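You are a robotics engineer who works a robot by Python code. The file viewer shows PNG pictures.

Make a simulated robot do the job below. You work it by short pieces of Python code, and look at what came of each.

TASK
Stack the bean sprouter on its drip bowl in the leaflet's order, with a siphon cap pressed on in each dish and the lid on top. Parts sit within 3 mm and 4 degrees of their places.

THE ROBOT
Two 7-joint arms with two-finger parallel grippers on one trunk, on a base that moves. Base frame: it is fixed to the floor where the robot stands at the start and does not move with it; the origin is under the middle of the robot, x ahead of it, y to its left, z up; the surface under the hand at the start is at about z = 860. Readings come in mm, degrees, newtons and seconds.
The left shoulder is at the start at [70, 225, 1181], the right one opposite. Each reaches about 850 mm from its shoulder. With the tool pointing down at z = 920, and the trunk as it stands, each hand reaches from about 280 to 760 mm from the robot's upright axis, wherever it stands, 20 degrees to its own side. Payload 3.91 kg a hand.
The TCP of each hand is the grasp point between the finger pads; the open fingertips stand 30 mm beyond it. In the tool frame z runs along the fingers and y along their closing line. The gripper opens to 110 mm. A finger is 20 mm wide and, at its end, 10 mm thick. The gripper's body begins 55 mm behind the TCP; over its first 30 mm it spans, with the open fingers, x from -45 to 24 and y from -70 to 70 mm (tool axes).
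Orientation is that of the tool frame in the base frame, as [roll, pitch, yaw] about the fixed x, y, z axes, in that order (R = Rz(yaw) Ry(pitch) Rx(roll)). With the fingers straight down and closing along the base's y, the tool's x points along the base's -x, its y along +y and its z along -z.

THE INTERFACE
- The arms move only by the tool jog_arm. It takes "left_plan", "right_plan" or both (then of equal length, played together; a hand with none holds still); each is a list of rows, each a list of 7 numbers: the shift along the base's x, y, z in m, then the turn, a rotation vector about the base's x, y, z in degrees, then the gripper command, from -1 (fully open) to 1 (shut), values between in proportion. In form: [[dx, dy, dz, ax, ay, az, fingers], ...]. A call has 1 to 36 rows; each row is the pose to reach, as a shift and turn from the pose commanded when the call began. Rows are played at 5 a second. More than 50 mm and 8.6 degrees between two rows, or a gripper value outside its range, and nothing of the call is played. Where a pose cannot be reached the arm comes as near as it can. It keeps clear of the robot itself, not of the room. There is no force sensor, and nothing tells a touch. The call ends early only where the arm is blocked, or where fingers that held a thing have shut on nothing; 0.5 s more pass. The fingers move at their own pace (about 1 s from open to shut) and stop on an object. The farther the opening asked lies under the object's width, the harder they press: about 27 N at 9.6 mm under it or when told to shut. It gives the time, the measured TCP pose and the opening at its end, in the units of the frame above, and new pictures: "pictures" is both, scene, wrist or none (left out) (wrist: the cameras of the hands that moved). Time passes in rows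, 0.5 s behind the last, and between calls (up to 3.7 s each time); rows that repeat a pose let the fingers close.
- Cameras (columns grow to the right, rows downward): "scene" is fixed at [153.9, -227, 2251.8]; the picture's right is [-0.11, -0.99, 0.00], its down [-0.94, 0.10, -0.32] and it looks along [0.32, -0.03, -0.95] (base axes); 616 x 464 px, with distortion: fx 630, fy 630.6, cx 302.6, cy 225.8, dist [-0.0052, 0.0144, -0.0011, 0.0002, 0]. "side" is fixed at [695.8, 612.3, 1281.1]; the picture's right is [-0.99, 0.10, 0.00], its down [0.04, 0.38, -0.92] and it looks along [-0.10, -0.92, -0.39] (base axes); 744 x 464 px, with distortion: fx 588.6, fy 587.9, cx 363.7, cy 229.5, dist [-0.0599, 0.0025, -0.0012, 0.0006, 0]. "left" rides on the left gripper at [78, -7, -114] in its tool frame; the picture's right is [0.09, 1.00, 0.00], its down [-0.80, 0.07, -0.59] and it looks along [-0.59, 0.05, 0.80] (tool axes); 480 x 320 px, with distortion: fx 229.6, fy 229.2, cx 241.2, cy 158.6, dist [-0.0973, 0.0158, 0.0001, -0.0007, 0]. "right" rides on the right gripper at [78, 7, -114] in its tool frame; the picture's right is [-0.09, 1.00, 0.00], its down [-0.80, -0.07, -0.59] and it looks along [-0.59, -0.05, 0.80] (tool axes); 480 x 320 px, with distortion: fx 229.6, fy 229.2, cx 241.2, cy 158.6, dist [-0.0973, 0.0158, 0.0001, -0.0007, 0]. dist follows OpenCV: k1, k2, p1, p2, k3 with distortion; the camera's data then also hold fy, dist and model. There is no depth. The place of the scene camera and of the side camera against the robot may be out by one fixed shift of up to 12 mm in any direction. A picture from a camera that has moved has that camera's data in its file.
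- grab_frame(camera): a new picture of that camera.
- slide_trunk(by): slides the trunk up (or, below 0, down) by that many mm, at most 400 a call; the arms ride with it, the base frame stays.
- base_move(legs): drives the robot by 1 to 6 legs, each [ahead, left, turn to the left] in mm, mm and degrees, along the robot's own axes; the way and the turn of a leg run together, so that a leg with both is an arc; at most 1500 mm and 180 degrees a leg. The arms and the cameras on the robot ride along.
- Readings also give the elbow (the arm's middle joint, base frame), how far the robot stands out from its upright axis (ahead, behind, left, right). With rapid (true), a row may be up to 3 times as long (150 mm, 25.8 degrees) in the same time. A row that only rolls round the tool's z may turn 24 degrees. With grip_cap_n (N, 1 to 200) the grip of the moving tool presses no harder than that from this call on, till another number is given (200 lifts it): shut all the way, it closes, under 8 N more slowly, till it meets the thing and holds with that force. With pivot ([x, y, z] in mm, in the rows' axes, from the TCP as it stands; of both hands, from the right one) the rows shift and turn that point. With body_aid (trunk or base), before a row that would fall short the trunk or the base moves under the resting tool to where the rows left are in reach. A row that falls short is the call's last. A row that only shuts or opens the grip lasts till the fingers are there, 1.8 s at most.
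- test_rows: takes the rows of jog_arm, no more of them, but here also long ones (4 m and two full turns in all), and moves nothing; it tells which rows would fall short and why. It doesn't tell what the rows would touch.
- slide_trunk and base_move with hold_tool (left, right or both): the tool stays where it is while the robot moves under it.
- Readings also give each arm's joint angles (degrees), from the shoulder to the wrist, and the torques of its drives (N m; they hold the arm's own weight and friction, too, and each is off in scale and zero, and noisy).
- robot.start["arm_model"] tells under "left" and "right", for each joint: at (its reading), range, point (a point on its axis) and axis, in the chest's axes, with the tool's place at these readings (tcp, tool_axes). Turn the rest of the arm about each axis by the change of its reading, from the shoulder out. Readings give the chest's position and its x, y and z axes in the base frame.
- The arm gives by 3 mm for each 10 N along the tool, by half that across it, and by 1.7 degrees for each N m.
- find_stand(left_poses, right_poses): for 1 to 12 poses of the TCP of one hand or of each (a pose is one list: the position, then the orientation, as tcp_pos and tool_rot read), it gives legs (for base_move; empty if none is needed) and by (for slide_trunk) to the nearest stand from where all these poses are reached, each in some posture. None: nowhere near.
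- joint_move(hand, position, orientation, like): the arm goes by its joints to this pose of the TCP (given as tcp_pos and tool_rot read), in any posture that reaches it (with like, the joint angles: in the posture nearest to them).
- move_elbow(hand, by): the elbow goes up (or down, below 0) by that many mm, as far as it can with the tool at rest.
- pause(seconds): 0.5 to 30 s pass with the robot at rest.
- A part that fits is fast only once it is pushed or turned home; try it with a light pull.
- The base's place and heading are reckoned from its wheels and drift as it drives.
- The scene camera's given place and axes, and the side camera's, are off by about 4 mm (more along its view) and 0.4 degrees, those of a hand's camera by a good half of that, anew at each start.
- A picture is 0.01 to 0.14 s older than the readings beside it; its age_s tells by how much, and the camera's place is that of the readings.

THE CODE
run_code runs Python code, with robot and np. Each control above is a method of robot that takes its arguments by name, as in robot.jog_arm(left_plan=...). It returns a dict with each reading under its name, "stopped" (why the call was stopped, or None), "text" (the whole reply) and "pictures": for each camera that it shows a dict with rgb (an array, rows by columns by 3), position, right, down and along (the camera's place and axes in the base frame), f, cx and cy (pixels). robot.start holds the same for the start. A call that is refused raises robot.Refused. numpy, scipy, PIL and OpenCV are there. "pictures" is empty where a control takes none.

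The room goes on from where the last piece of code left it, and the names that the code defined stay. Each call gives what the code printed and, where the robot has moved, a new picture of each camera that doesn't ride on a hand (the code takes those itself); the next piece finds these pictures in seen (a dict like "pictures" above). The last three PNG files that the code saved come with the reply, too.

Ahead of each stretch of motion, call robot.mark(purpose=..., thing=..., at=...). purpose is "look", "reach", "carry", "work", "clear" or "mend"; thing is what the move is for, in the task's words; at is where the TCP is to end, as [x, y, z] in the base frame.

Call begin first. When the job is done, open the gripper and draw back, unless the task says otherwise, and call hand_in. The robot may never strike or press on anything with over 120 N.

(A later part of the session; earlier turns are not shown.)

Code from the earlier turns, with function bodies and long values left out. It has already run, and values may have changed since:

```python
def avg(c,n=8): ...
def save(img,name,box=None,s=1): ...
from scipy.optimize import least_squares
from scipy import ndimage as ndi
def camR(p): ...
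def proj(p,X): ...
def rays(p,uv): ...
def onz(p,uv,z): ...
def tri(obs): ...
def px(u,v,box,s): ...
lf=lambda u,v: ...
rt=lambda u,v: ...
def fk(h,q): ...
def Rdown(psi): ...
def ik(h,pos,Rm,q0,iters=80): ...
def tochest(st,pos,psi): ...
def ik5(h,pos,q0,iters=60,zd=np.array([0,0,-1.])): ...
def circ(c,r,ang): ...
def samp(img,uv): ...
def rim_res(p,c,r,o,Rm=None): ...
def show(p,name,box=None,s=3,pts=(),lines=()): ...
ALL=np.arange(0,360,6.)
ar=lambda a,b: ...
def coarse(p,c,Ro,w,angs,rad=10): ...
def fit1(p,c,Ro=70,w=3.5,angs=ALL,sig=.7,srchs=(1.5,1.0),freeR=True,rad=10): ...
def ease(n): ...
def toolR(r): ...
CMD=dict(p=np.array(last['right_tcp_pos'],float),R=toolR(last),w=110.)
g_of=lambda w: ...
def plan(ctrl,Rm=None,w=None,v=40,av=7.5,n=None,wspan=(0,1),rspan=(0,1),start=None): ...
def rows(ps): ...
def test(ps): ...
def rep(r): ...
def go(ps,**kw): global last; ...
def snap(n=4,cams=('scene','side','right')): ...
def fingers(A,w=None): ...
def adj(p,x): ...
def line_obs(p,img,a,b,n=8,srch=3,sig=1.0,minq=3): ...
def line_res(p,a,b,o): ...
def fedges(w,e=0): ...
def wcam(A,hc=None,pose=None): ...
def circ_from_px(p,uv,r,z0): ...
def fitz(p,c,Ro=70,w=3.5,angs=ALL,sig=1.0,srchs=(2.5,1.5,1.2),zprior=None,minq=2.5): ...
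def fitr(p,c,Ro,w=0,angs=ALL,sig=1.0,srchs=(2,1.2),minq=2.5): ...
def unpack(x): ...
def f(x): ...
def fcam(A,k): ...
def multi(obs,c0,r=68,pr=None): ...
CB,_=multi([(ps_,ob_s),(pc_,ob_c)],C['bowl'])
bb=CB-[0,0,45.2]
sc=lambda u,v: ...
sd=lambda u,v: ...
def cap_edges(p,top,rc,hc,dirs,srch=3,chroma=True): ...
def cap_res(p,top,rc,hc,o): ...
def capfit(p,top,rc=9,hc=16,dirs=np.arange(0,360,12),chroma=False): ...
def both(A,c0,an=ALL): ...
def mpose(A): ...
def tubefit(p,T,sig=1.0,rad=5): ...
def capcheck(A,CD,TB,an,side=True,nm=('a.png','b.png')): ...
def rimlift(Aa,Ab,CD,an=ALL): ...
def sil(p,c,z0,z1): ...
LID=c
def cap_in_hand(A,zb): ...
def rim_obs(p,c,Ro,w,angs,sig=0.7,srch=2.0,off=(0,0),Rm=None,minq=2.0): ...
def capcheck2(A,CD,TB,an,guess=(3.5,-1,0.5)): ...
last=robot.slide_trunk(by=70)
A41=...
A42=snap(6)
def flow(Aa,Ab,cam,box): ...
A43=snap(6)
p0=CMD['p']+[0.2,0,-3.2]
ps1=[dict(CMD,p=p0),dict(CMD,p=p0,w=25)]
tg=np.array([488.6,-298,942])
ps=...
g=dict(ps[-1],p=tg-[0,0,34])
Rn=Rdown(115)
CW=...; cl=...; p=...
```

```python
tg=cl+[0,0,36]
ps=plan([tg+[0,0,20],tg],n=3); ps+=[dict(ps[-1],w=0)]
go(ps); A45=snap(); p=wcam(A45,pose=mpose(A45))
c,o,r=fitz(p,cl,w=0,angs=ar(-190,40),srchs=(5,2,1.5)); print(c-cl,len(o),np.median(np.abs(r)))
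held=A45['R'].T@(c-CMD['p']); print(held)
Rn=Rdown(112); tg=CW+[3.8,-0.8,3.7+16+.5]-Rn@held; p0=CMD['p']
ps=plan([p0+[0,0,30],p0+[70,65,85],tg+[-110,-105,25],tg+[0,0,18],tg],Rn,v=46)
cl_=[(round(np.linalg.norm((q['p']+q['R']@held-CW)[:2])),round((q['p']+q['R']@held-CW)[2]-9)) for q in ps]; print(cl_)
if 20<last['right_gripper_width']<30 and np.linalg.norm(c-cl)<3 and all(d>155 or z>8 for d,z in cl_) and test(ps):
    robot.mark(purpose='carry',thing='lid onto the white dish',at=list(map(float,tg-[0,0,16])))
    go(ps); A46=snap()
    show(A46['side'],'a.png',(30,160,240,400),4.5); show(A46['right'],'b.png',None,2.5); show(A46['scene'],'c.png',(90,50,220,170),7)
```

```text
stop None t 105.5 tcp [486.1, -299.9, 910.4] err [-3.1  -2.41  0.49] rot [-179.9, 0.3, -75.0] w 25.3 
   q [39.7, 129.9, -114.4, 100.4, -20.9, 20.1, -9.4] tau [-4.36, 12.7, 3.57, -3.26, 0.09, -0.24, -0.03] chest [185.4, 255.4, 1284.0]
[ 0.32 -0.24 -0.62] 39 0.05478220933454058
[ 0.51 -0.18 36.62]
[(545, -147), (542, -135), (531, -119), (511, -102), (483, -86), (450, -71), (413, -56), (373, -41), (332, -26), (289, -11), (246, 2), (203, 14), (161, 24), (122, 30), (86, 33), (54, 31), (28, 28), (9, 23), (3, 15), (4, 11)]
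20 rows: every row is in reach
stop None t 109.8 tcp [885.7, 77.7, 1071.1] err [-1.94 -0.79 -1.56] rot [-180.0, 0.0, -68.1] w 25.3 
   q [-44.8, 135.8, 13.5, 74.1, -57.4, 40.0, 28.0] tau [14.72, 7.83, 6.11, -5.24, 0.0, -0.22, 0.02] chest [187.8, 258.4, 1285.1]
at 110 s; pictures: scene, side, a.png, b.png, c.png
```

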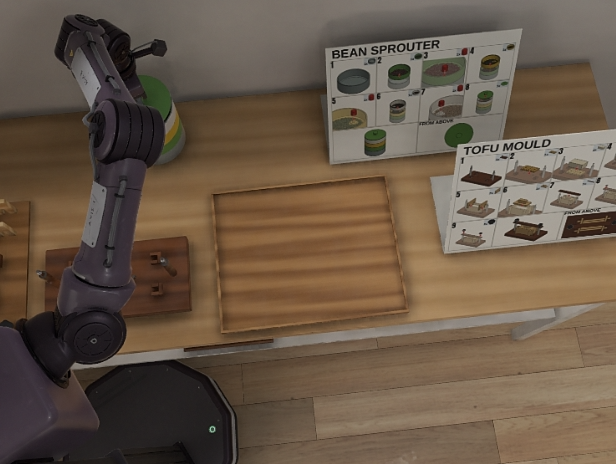

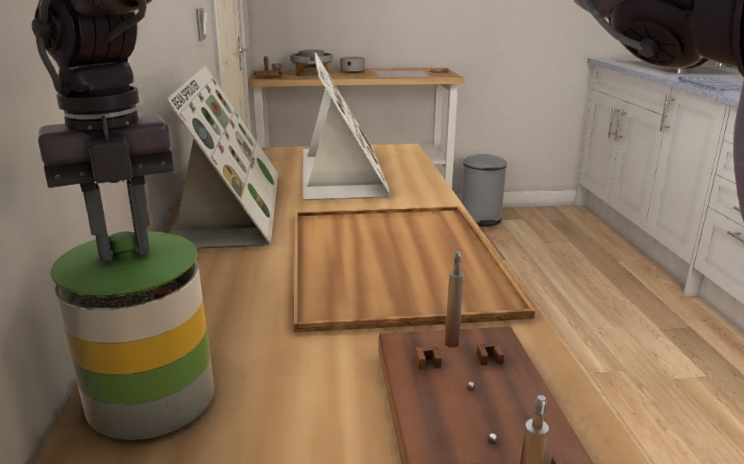

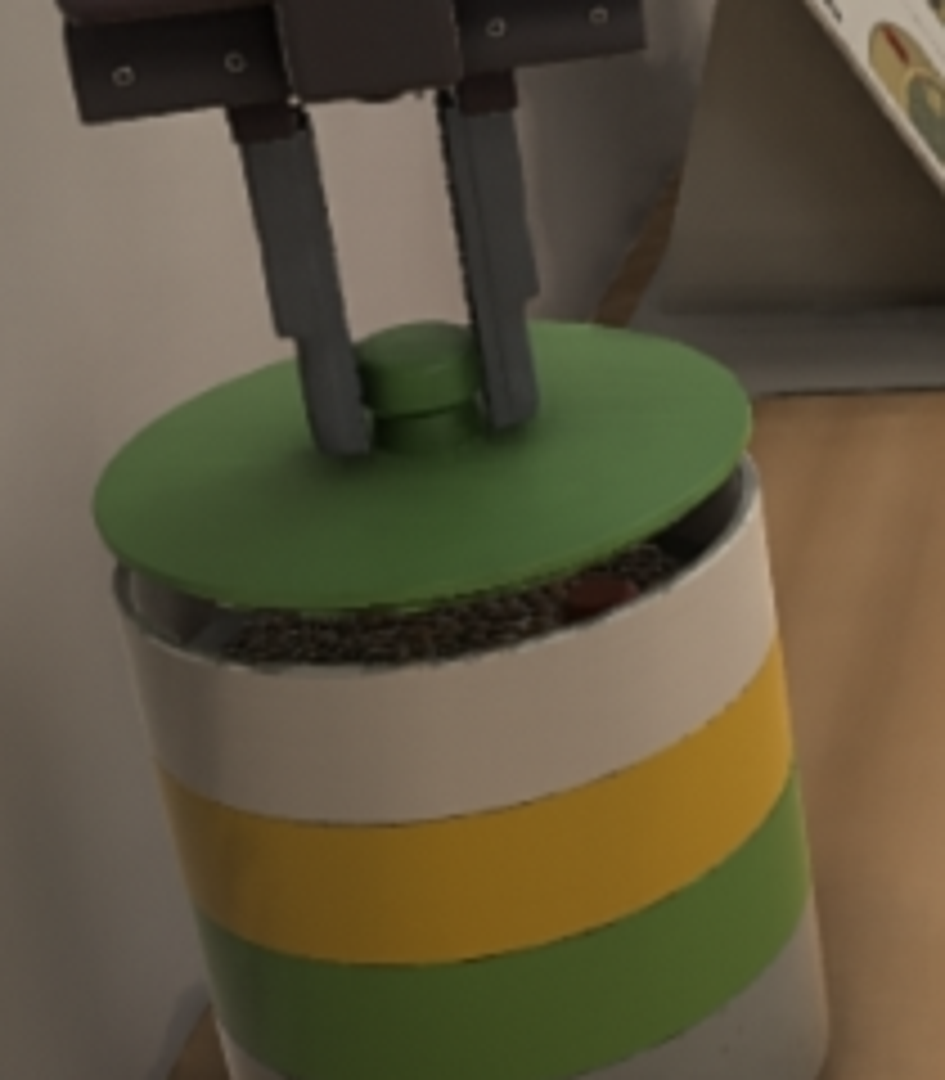

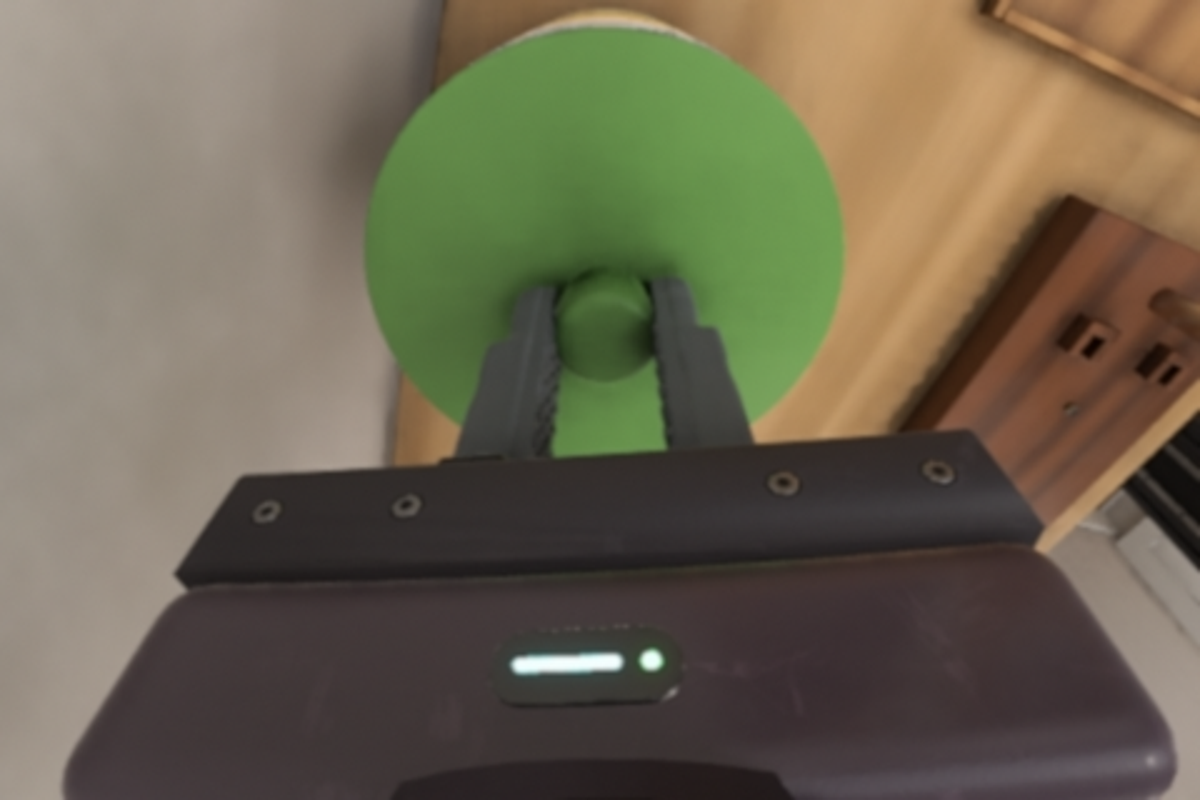

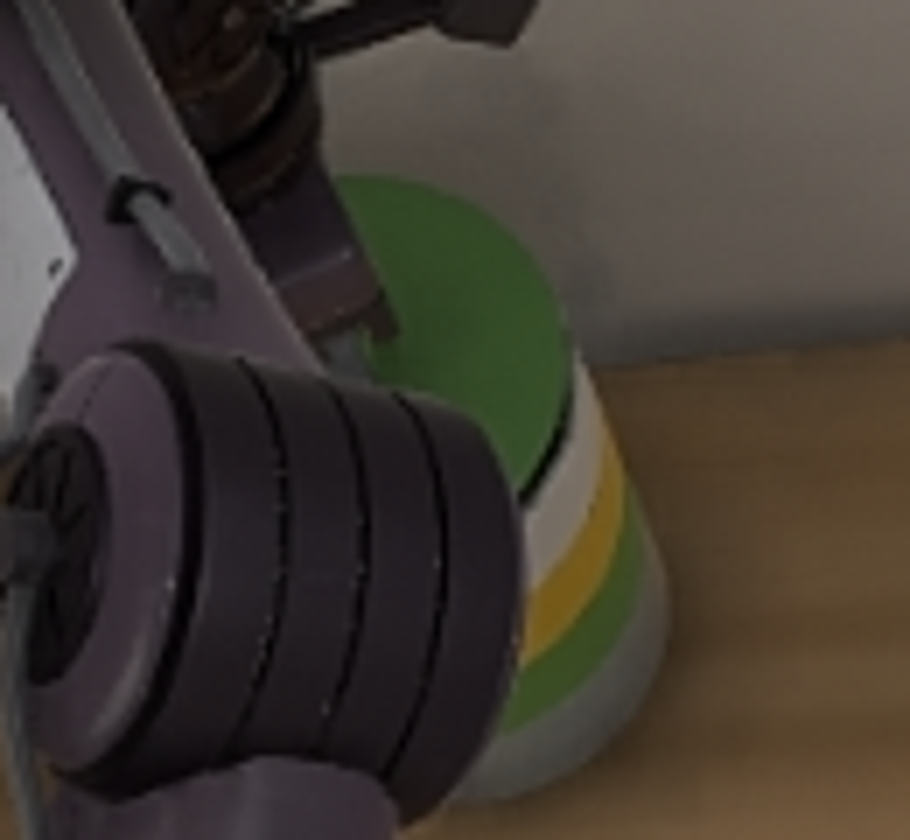

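```python
def lidfit(A,c,anC=ar(-90,5),anS=np.r_[-160:-95:5,-35:20:5.]):
    pS=fcam(A,'side'); pC=fcam(A,'scene'); x=np.r_[c,3.5]
    for sr in(3,1.5):
        o=rim_obs(pS,x[:3],70,0,anS,.7,sr); o2=rim_obs(pC,x[:3],70,0,anC,.7,min(sr,2)); o3=rim_obs(pS,x[:3]-[0,0,x[3]],70,0,ar(45,180),.7,min(sr,2),minq=1)
        s=least_squares(lambda x:np.r_[rim_res(pS,x[:3],70,o),rim_res(pC,x[:3],70,o2),rim_res(pS,x[:3]-[0,0,x[3]],70,o3)],x,loss='soft_l1',f_scale=.2); x=s.x
    print('lid top edge - white rim',x[:3]-CW,'thick',x[3].round(2),len(o),len(o2),len(o3),np.median(np.abs(s.fun)).round(2))
    show(pS,'a.png',(35,200,225,350),6,np.r_[o[:,1:3],o3[:,1:3]]); return x
xl=lidfit(A46,CW+[0,0,19.7])
ph=wcam(A46,pose=mpose(A46)); c4,o,r=fitz(ph,CMD['p']+CMD['R']@held,w=0,angs=ar(-180,45),srchs=(3,1.5)); print(A46['R'].T@(c4-CMD['p']))
```

```text
lid top edge - white rim [ 0.36  0.74 19.31] thick 3.39 24 16 21 0.11
[ 0.85 -0.23 37.22]
at 110 s; pictures: a.png
```

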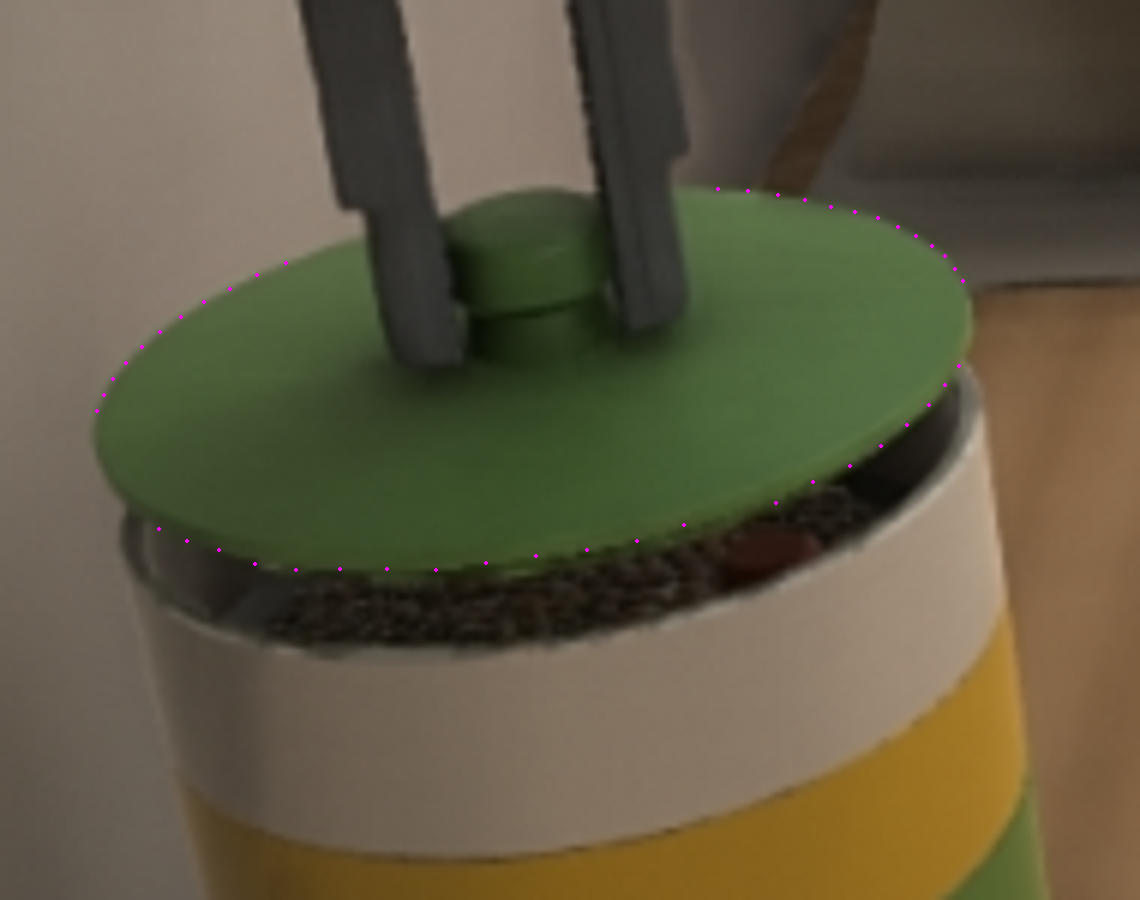

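```python
p0=CMD['p']; d=np.array([-0.1,-0.8,0]); tg=p0+d+[0,0,-16]
go(plan([p0+d+[0,0,-3],tg],n=4)); A47=snap(); xl=lidfit(A47,CW+[0,0,3.6])
if xl[2]-CW[2]<5 and np.linalg.norm(xl[:2]-CW[:2])<1.6:
    robot.mark(purpose='work',thing='press the lid home',at=list(map(float,tg)))
    go([dict(CMD,p=tg+[.3,0,-3]),dict(CMD,p=tg+[.6,0,-6])]); A48=snap(); xl=lidfit(A48,CW+[0,0,3.6])
```

```text
stop None t 110.9 tcp [885.5, 77.4, 1057.7] err [-2.04 -0.29  1.04] rot [-180.0, 0.1, -68.1] w 25.3 
   q [-46.6, 135.0, 14.0, 74.3, -55.9, 38.7, 28.7] tau [13.04, 7.96, 5.82, -5.3, 0.03, -0.04, -0.07] chest [187.8, 258.5, 1285.1]
lid top edge - white rim [0.06 0.03 4.09] thick 3.55 24 16 23 0.11
stop None t 111.6 tcp [885.6, 76.9, 1057.2] err [-2.54 -0.79  6.54] rot [-180.0, 0.2, -68.1] w 25.3 
   q [-47.4, 135.2, 14.0, 73.3, -55.5, 39.4, 28.4] tau [8.52, 6.16, 3.78, -3.06, 0.26, -0.41, 0.0] chest [184.5, 258.5, 1285.1]
lid top edge - white rim [-0.09 -0.27  3.18] thick 2.6 24 16 23 0.08
at 112 s; pictures: scene, side, a.png
```

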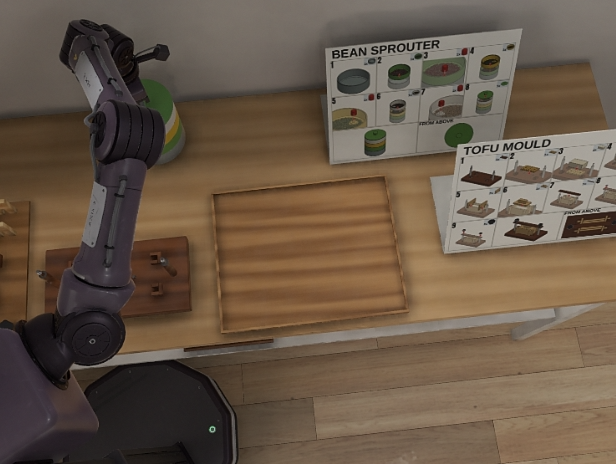

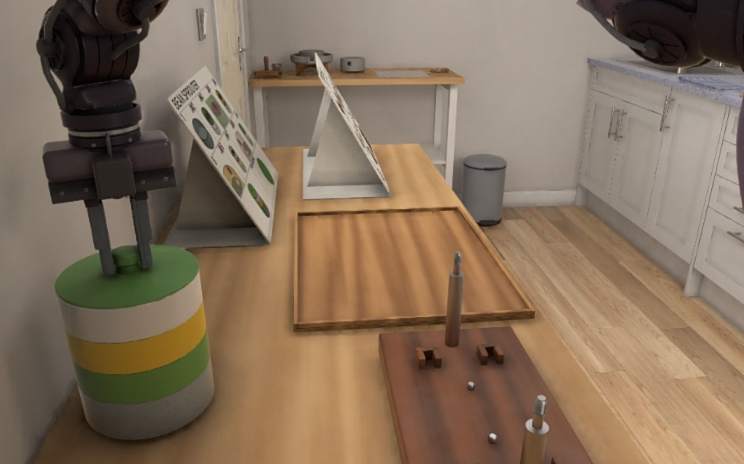

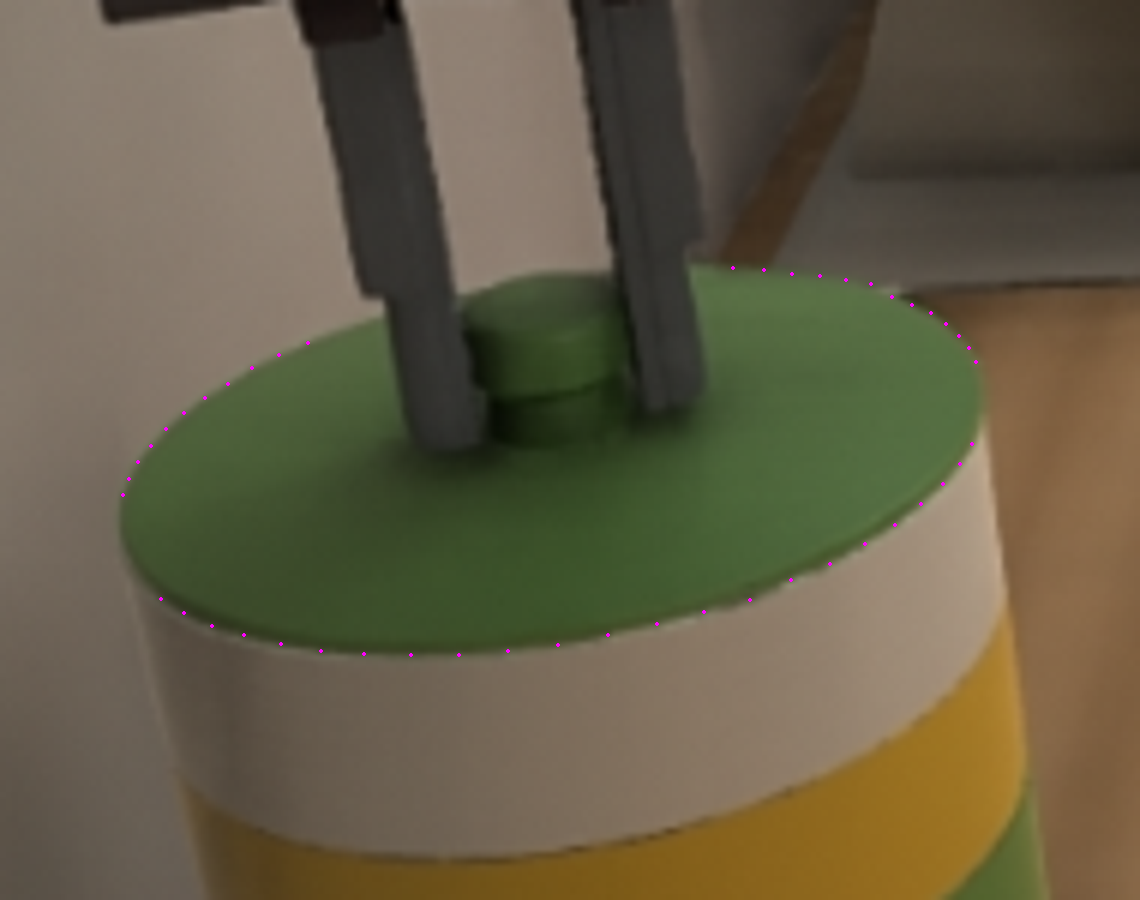

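```python
p0=CMD['p']+[-.6,0,4.8]
ps1=[dict(CMD,p=p0),dict(CMD,p=p0,w=50)]
tg=np.array([720,-90,1110.])
ps=plan([p0+[0,0,35],p0+[-20,-20,50],tg],None,110,v=45,start=ps1[-1],wspan=(.25,1))
if test(ps1+ps):
    robot.mark(purpose='clear',thing='lid',at=list(map(float,tg)))
    go(ps1+ps); A49=snap(6); xl=lidfit(A49,CW+[0,0,3.3],anC=ALL,anS=np.r_[-160:-90:5,-55:20:5.]); print('lid - bowl',xl[:3]-CB)
    p=fcam(A49,'side'); print('bowl',sil(p,CB,870,900),'green',sil(p,CB,913,938),'yellow',sil(p,CB,952,975),'white',sil(p,CB,988,1010))
    o3=rim_obs(p,bb,70,0,ar(45,170),.7,2); print(rim_res(p,bb,70,o3))
    show(p,'b.png',(30,220,240,450),4.5); show(A49['scene'],'c.png',(95,60,205,175),8)
```

```text
12 rows: every row is in reach
stop None t 114.8 tcp [717.9, -89.9, 1110.7] err [-2.1  0.1  0.7] rot [-179.8, 0.3, -68.0] w 107.6 
   q [22.0, 127.0, -38.4, 106.4, -68.3, 29.5, 10.2] tau [3.62, 13.37, 7.85, -4.17, -0.19, -0.08, -0.01] chest [186.2, 257.0, 1282.9]
lid top edge - white rim [ 0.53 -1.08  3.09] thick 2.67 29 44 23 0.12
lid - bowl [  0.48  -0.44 111.36]
bowl [ 0.74 -0.21] green [-0.65  2.01] yellow [-0.64  0.06] white [-0.8   0.37]
[-0.51 -0.31 -0.11 -0.01 -0.11 -0.21 -0.21 -0.21 -0.11 -0.31 -0.31 -0.21 -0.21 -0.11  0.09 -0.01  0.19  0.09  0.19  0.19  0.09]
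at 115 s; pictures: scene, side, a.png, b.png, c.png
```

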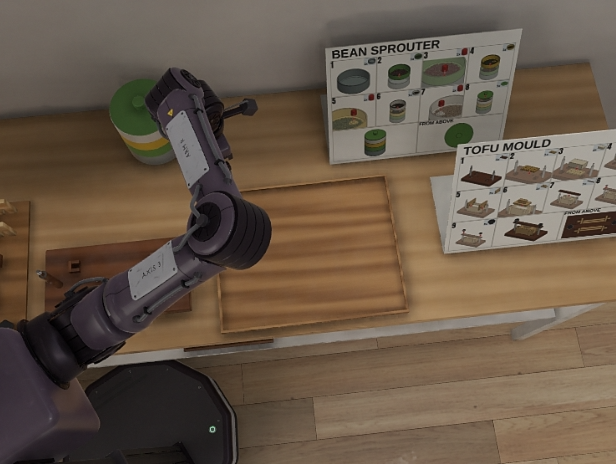

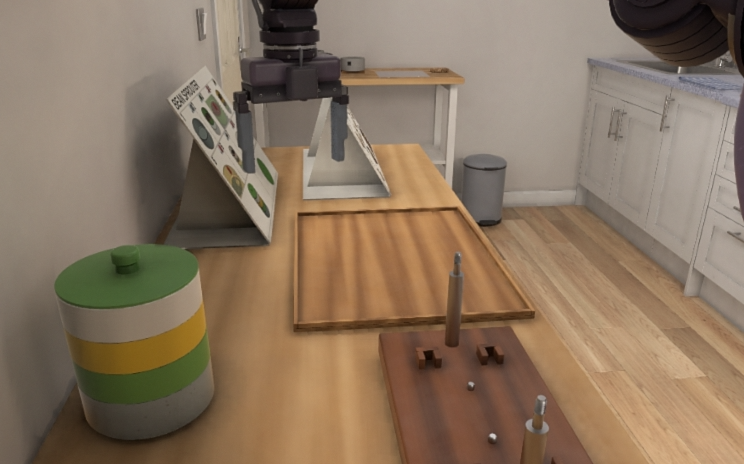

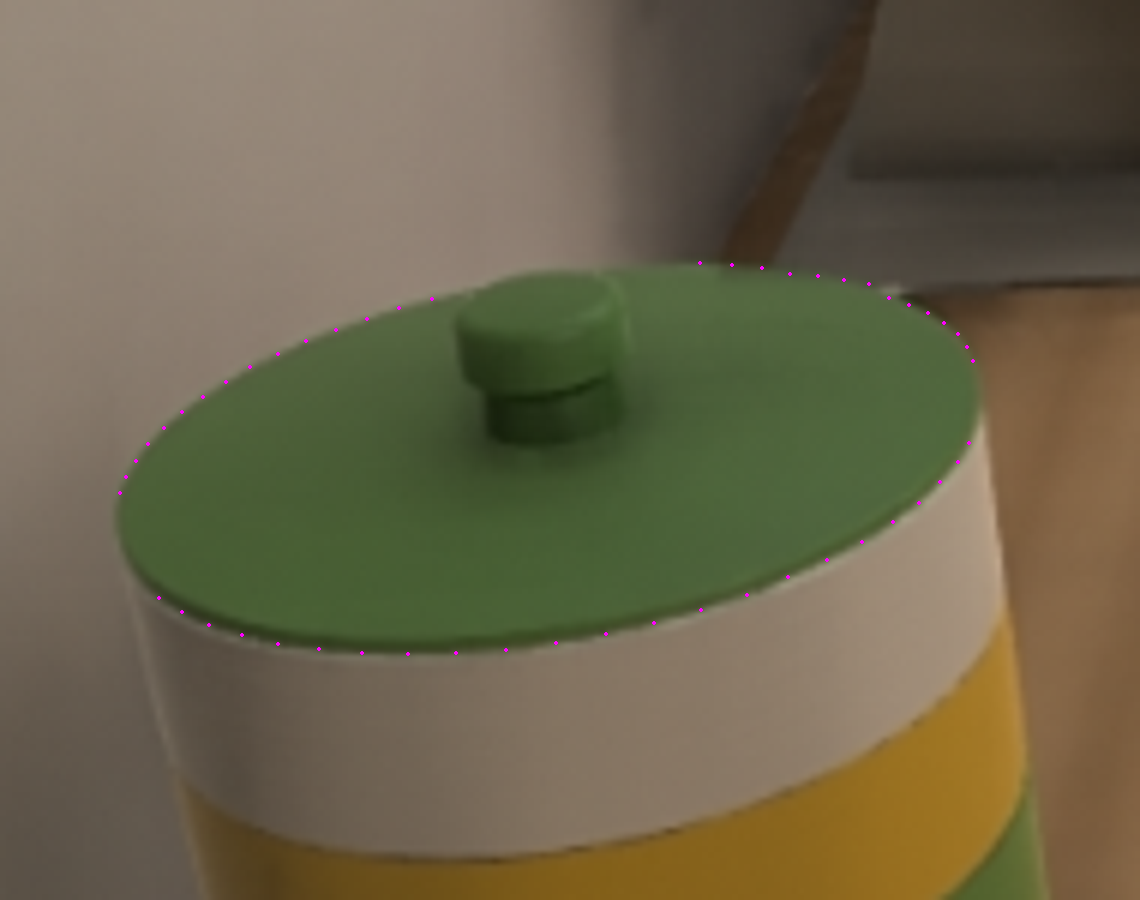

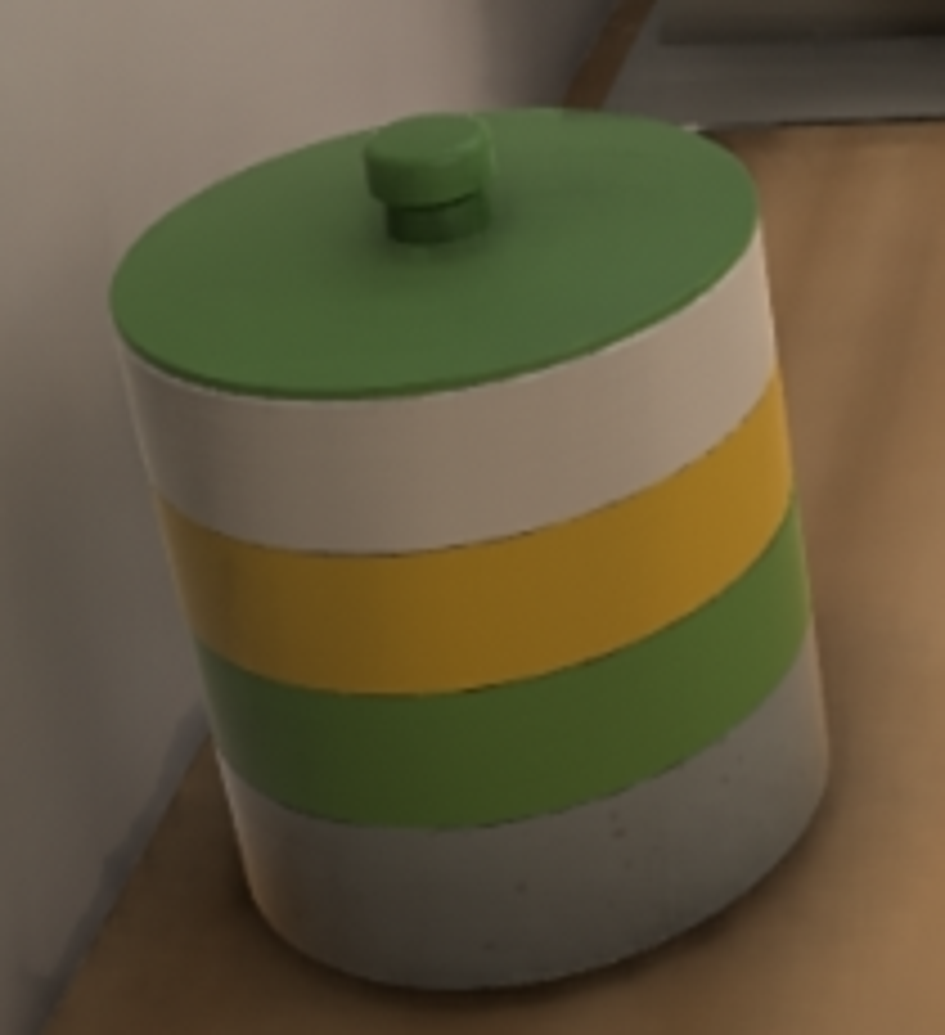

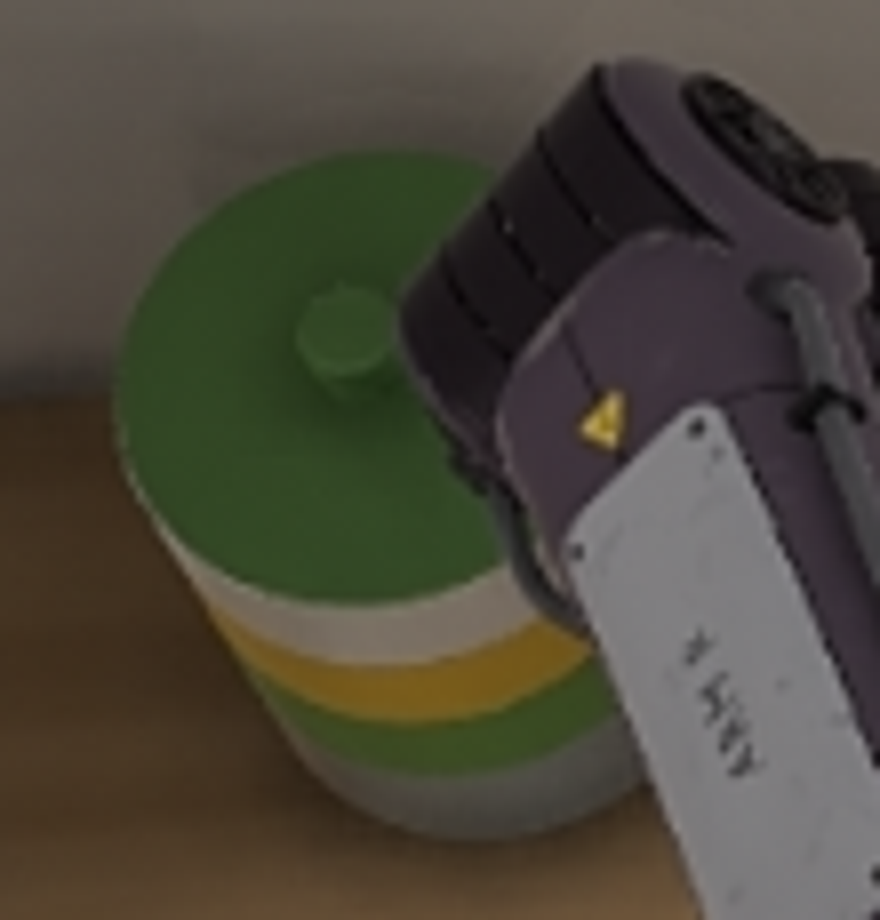

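Request:
hand_in()

```text
Handed in.
```

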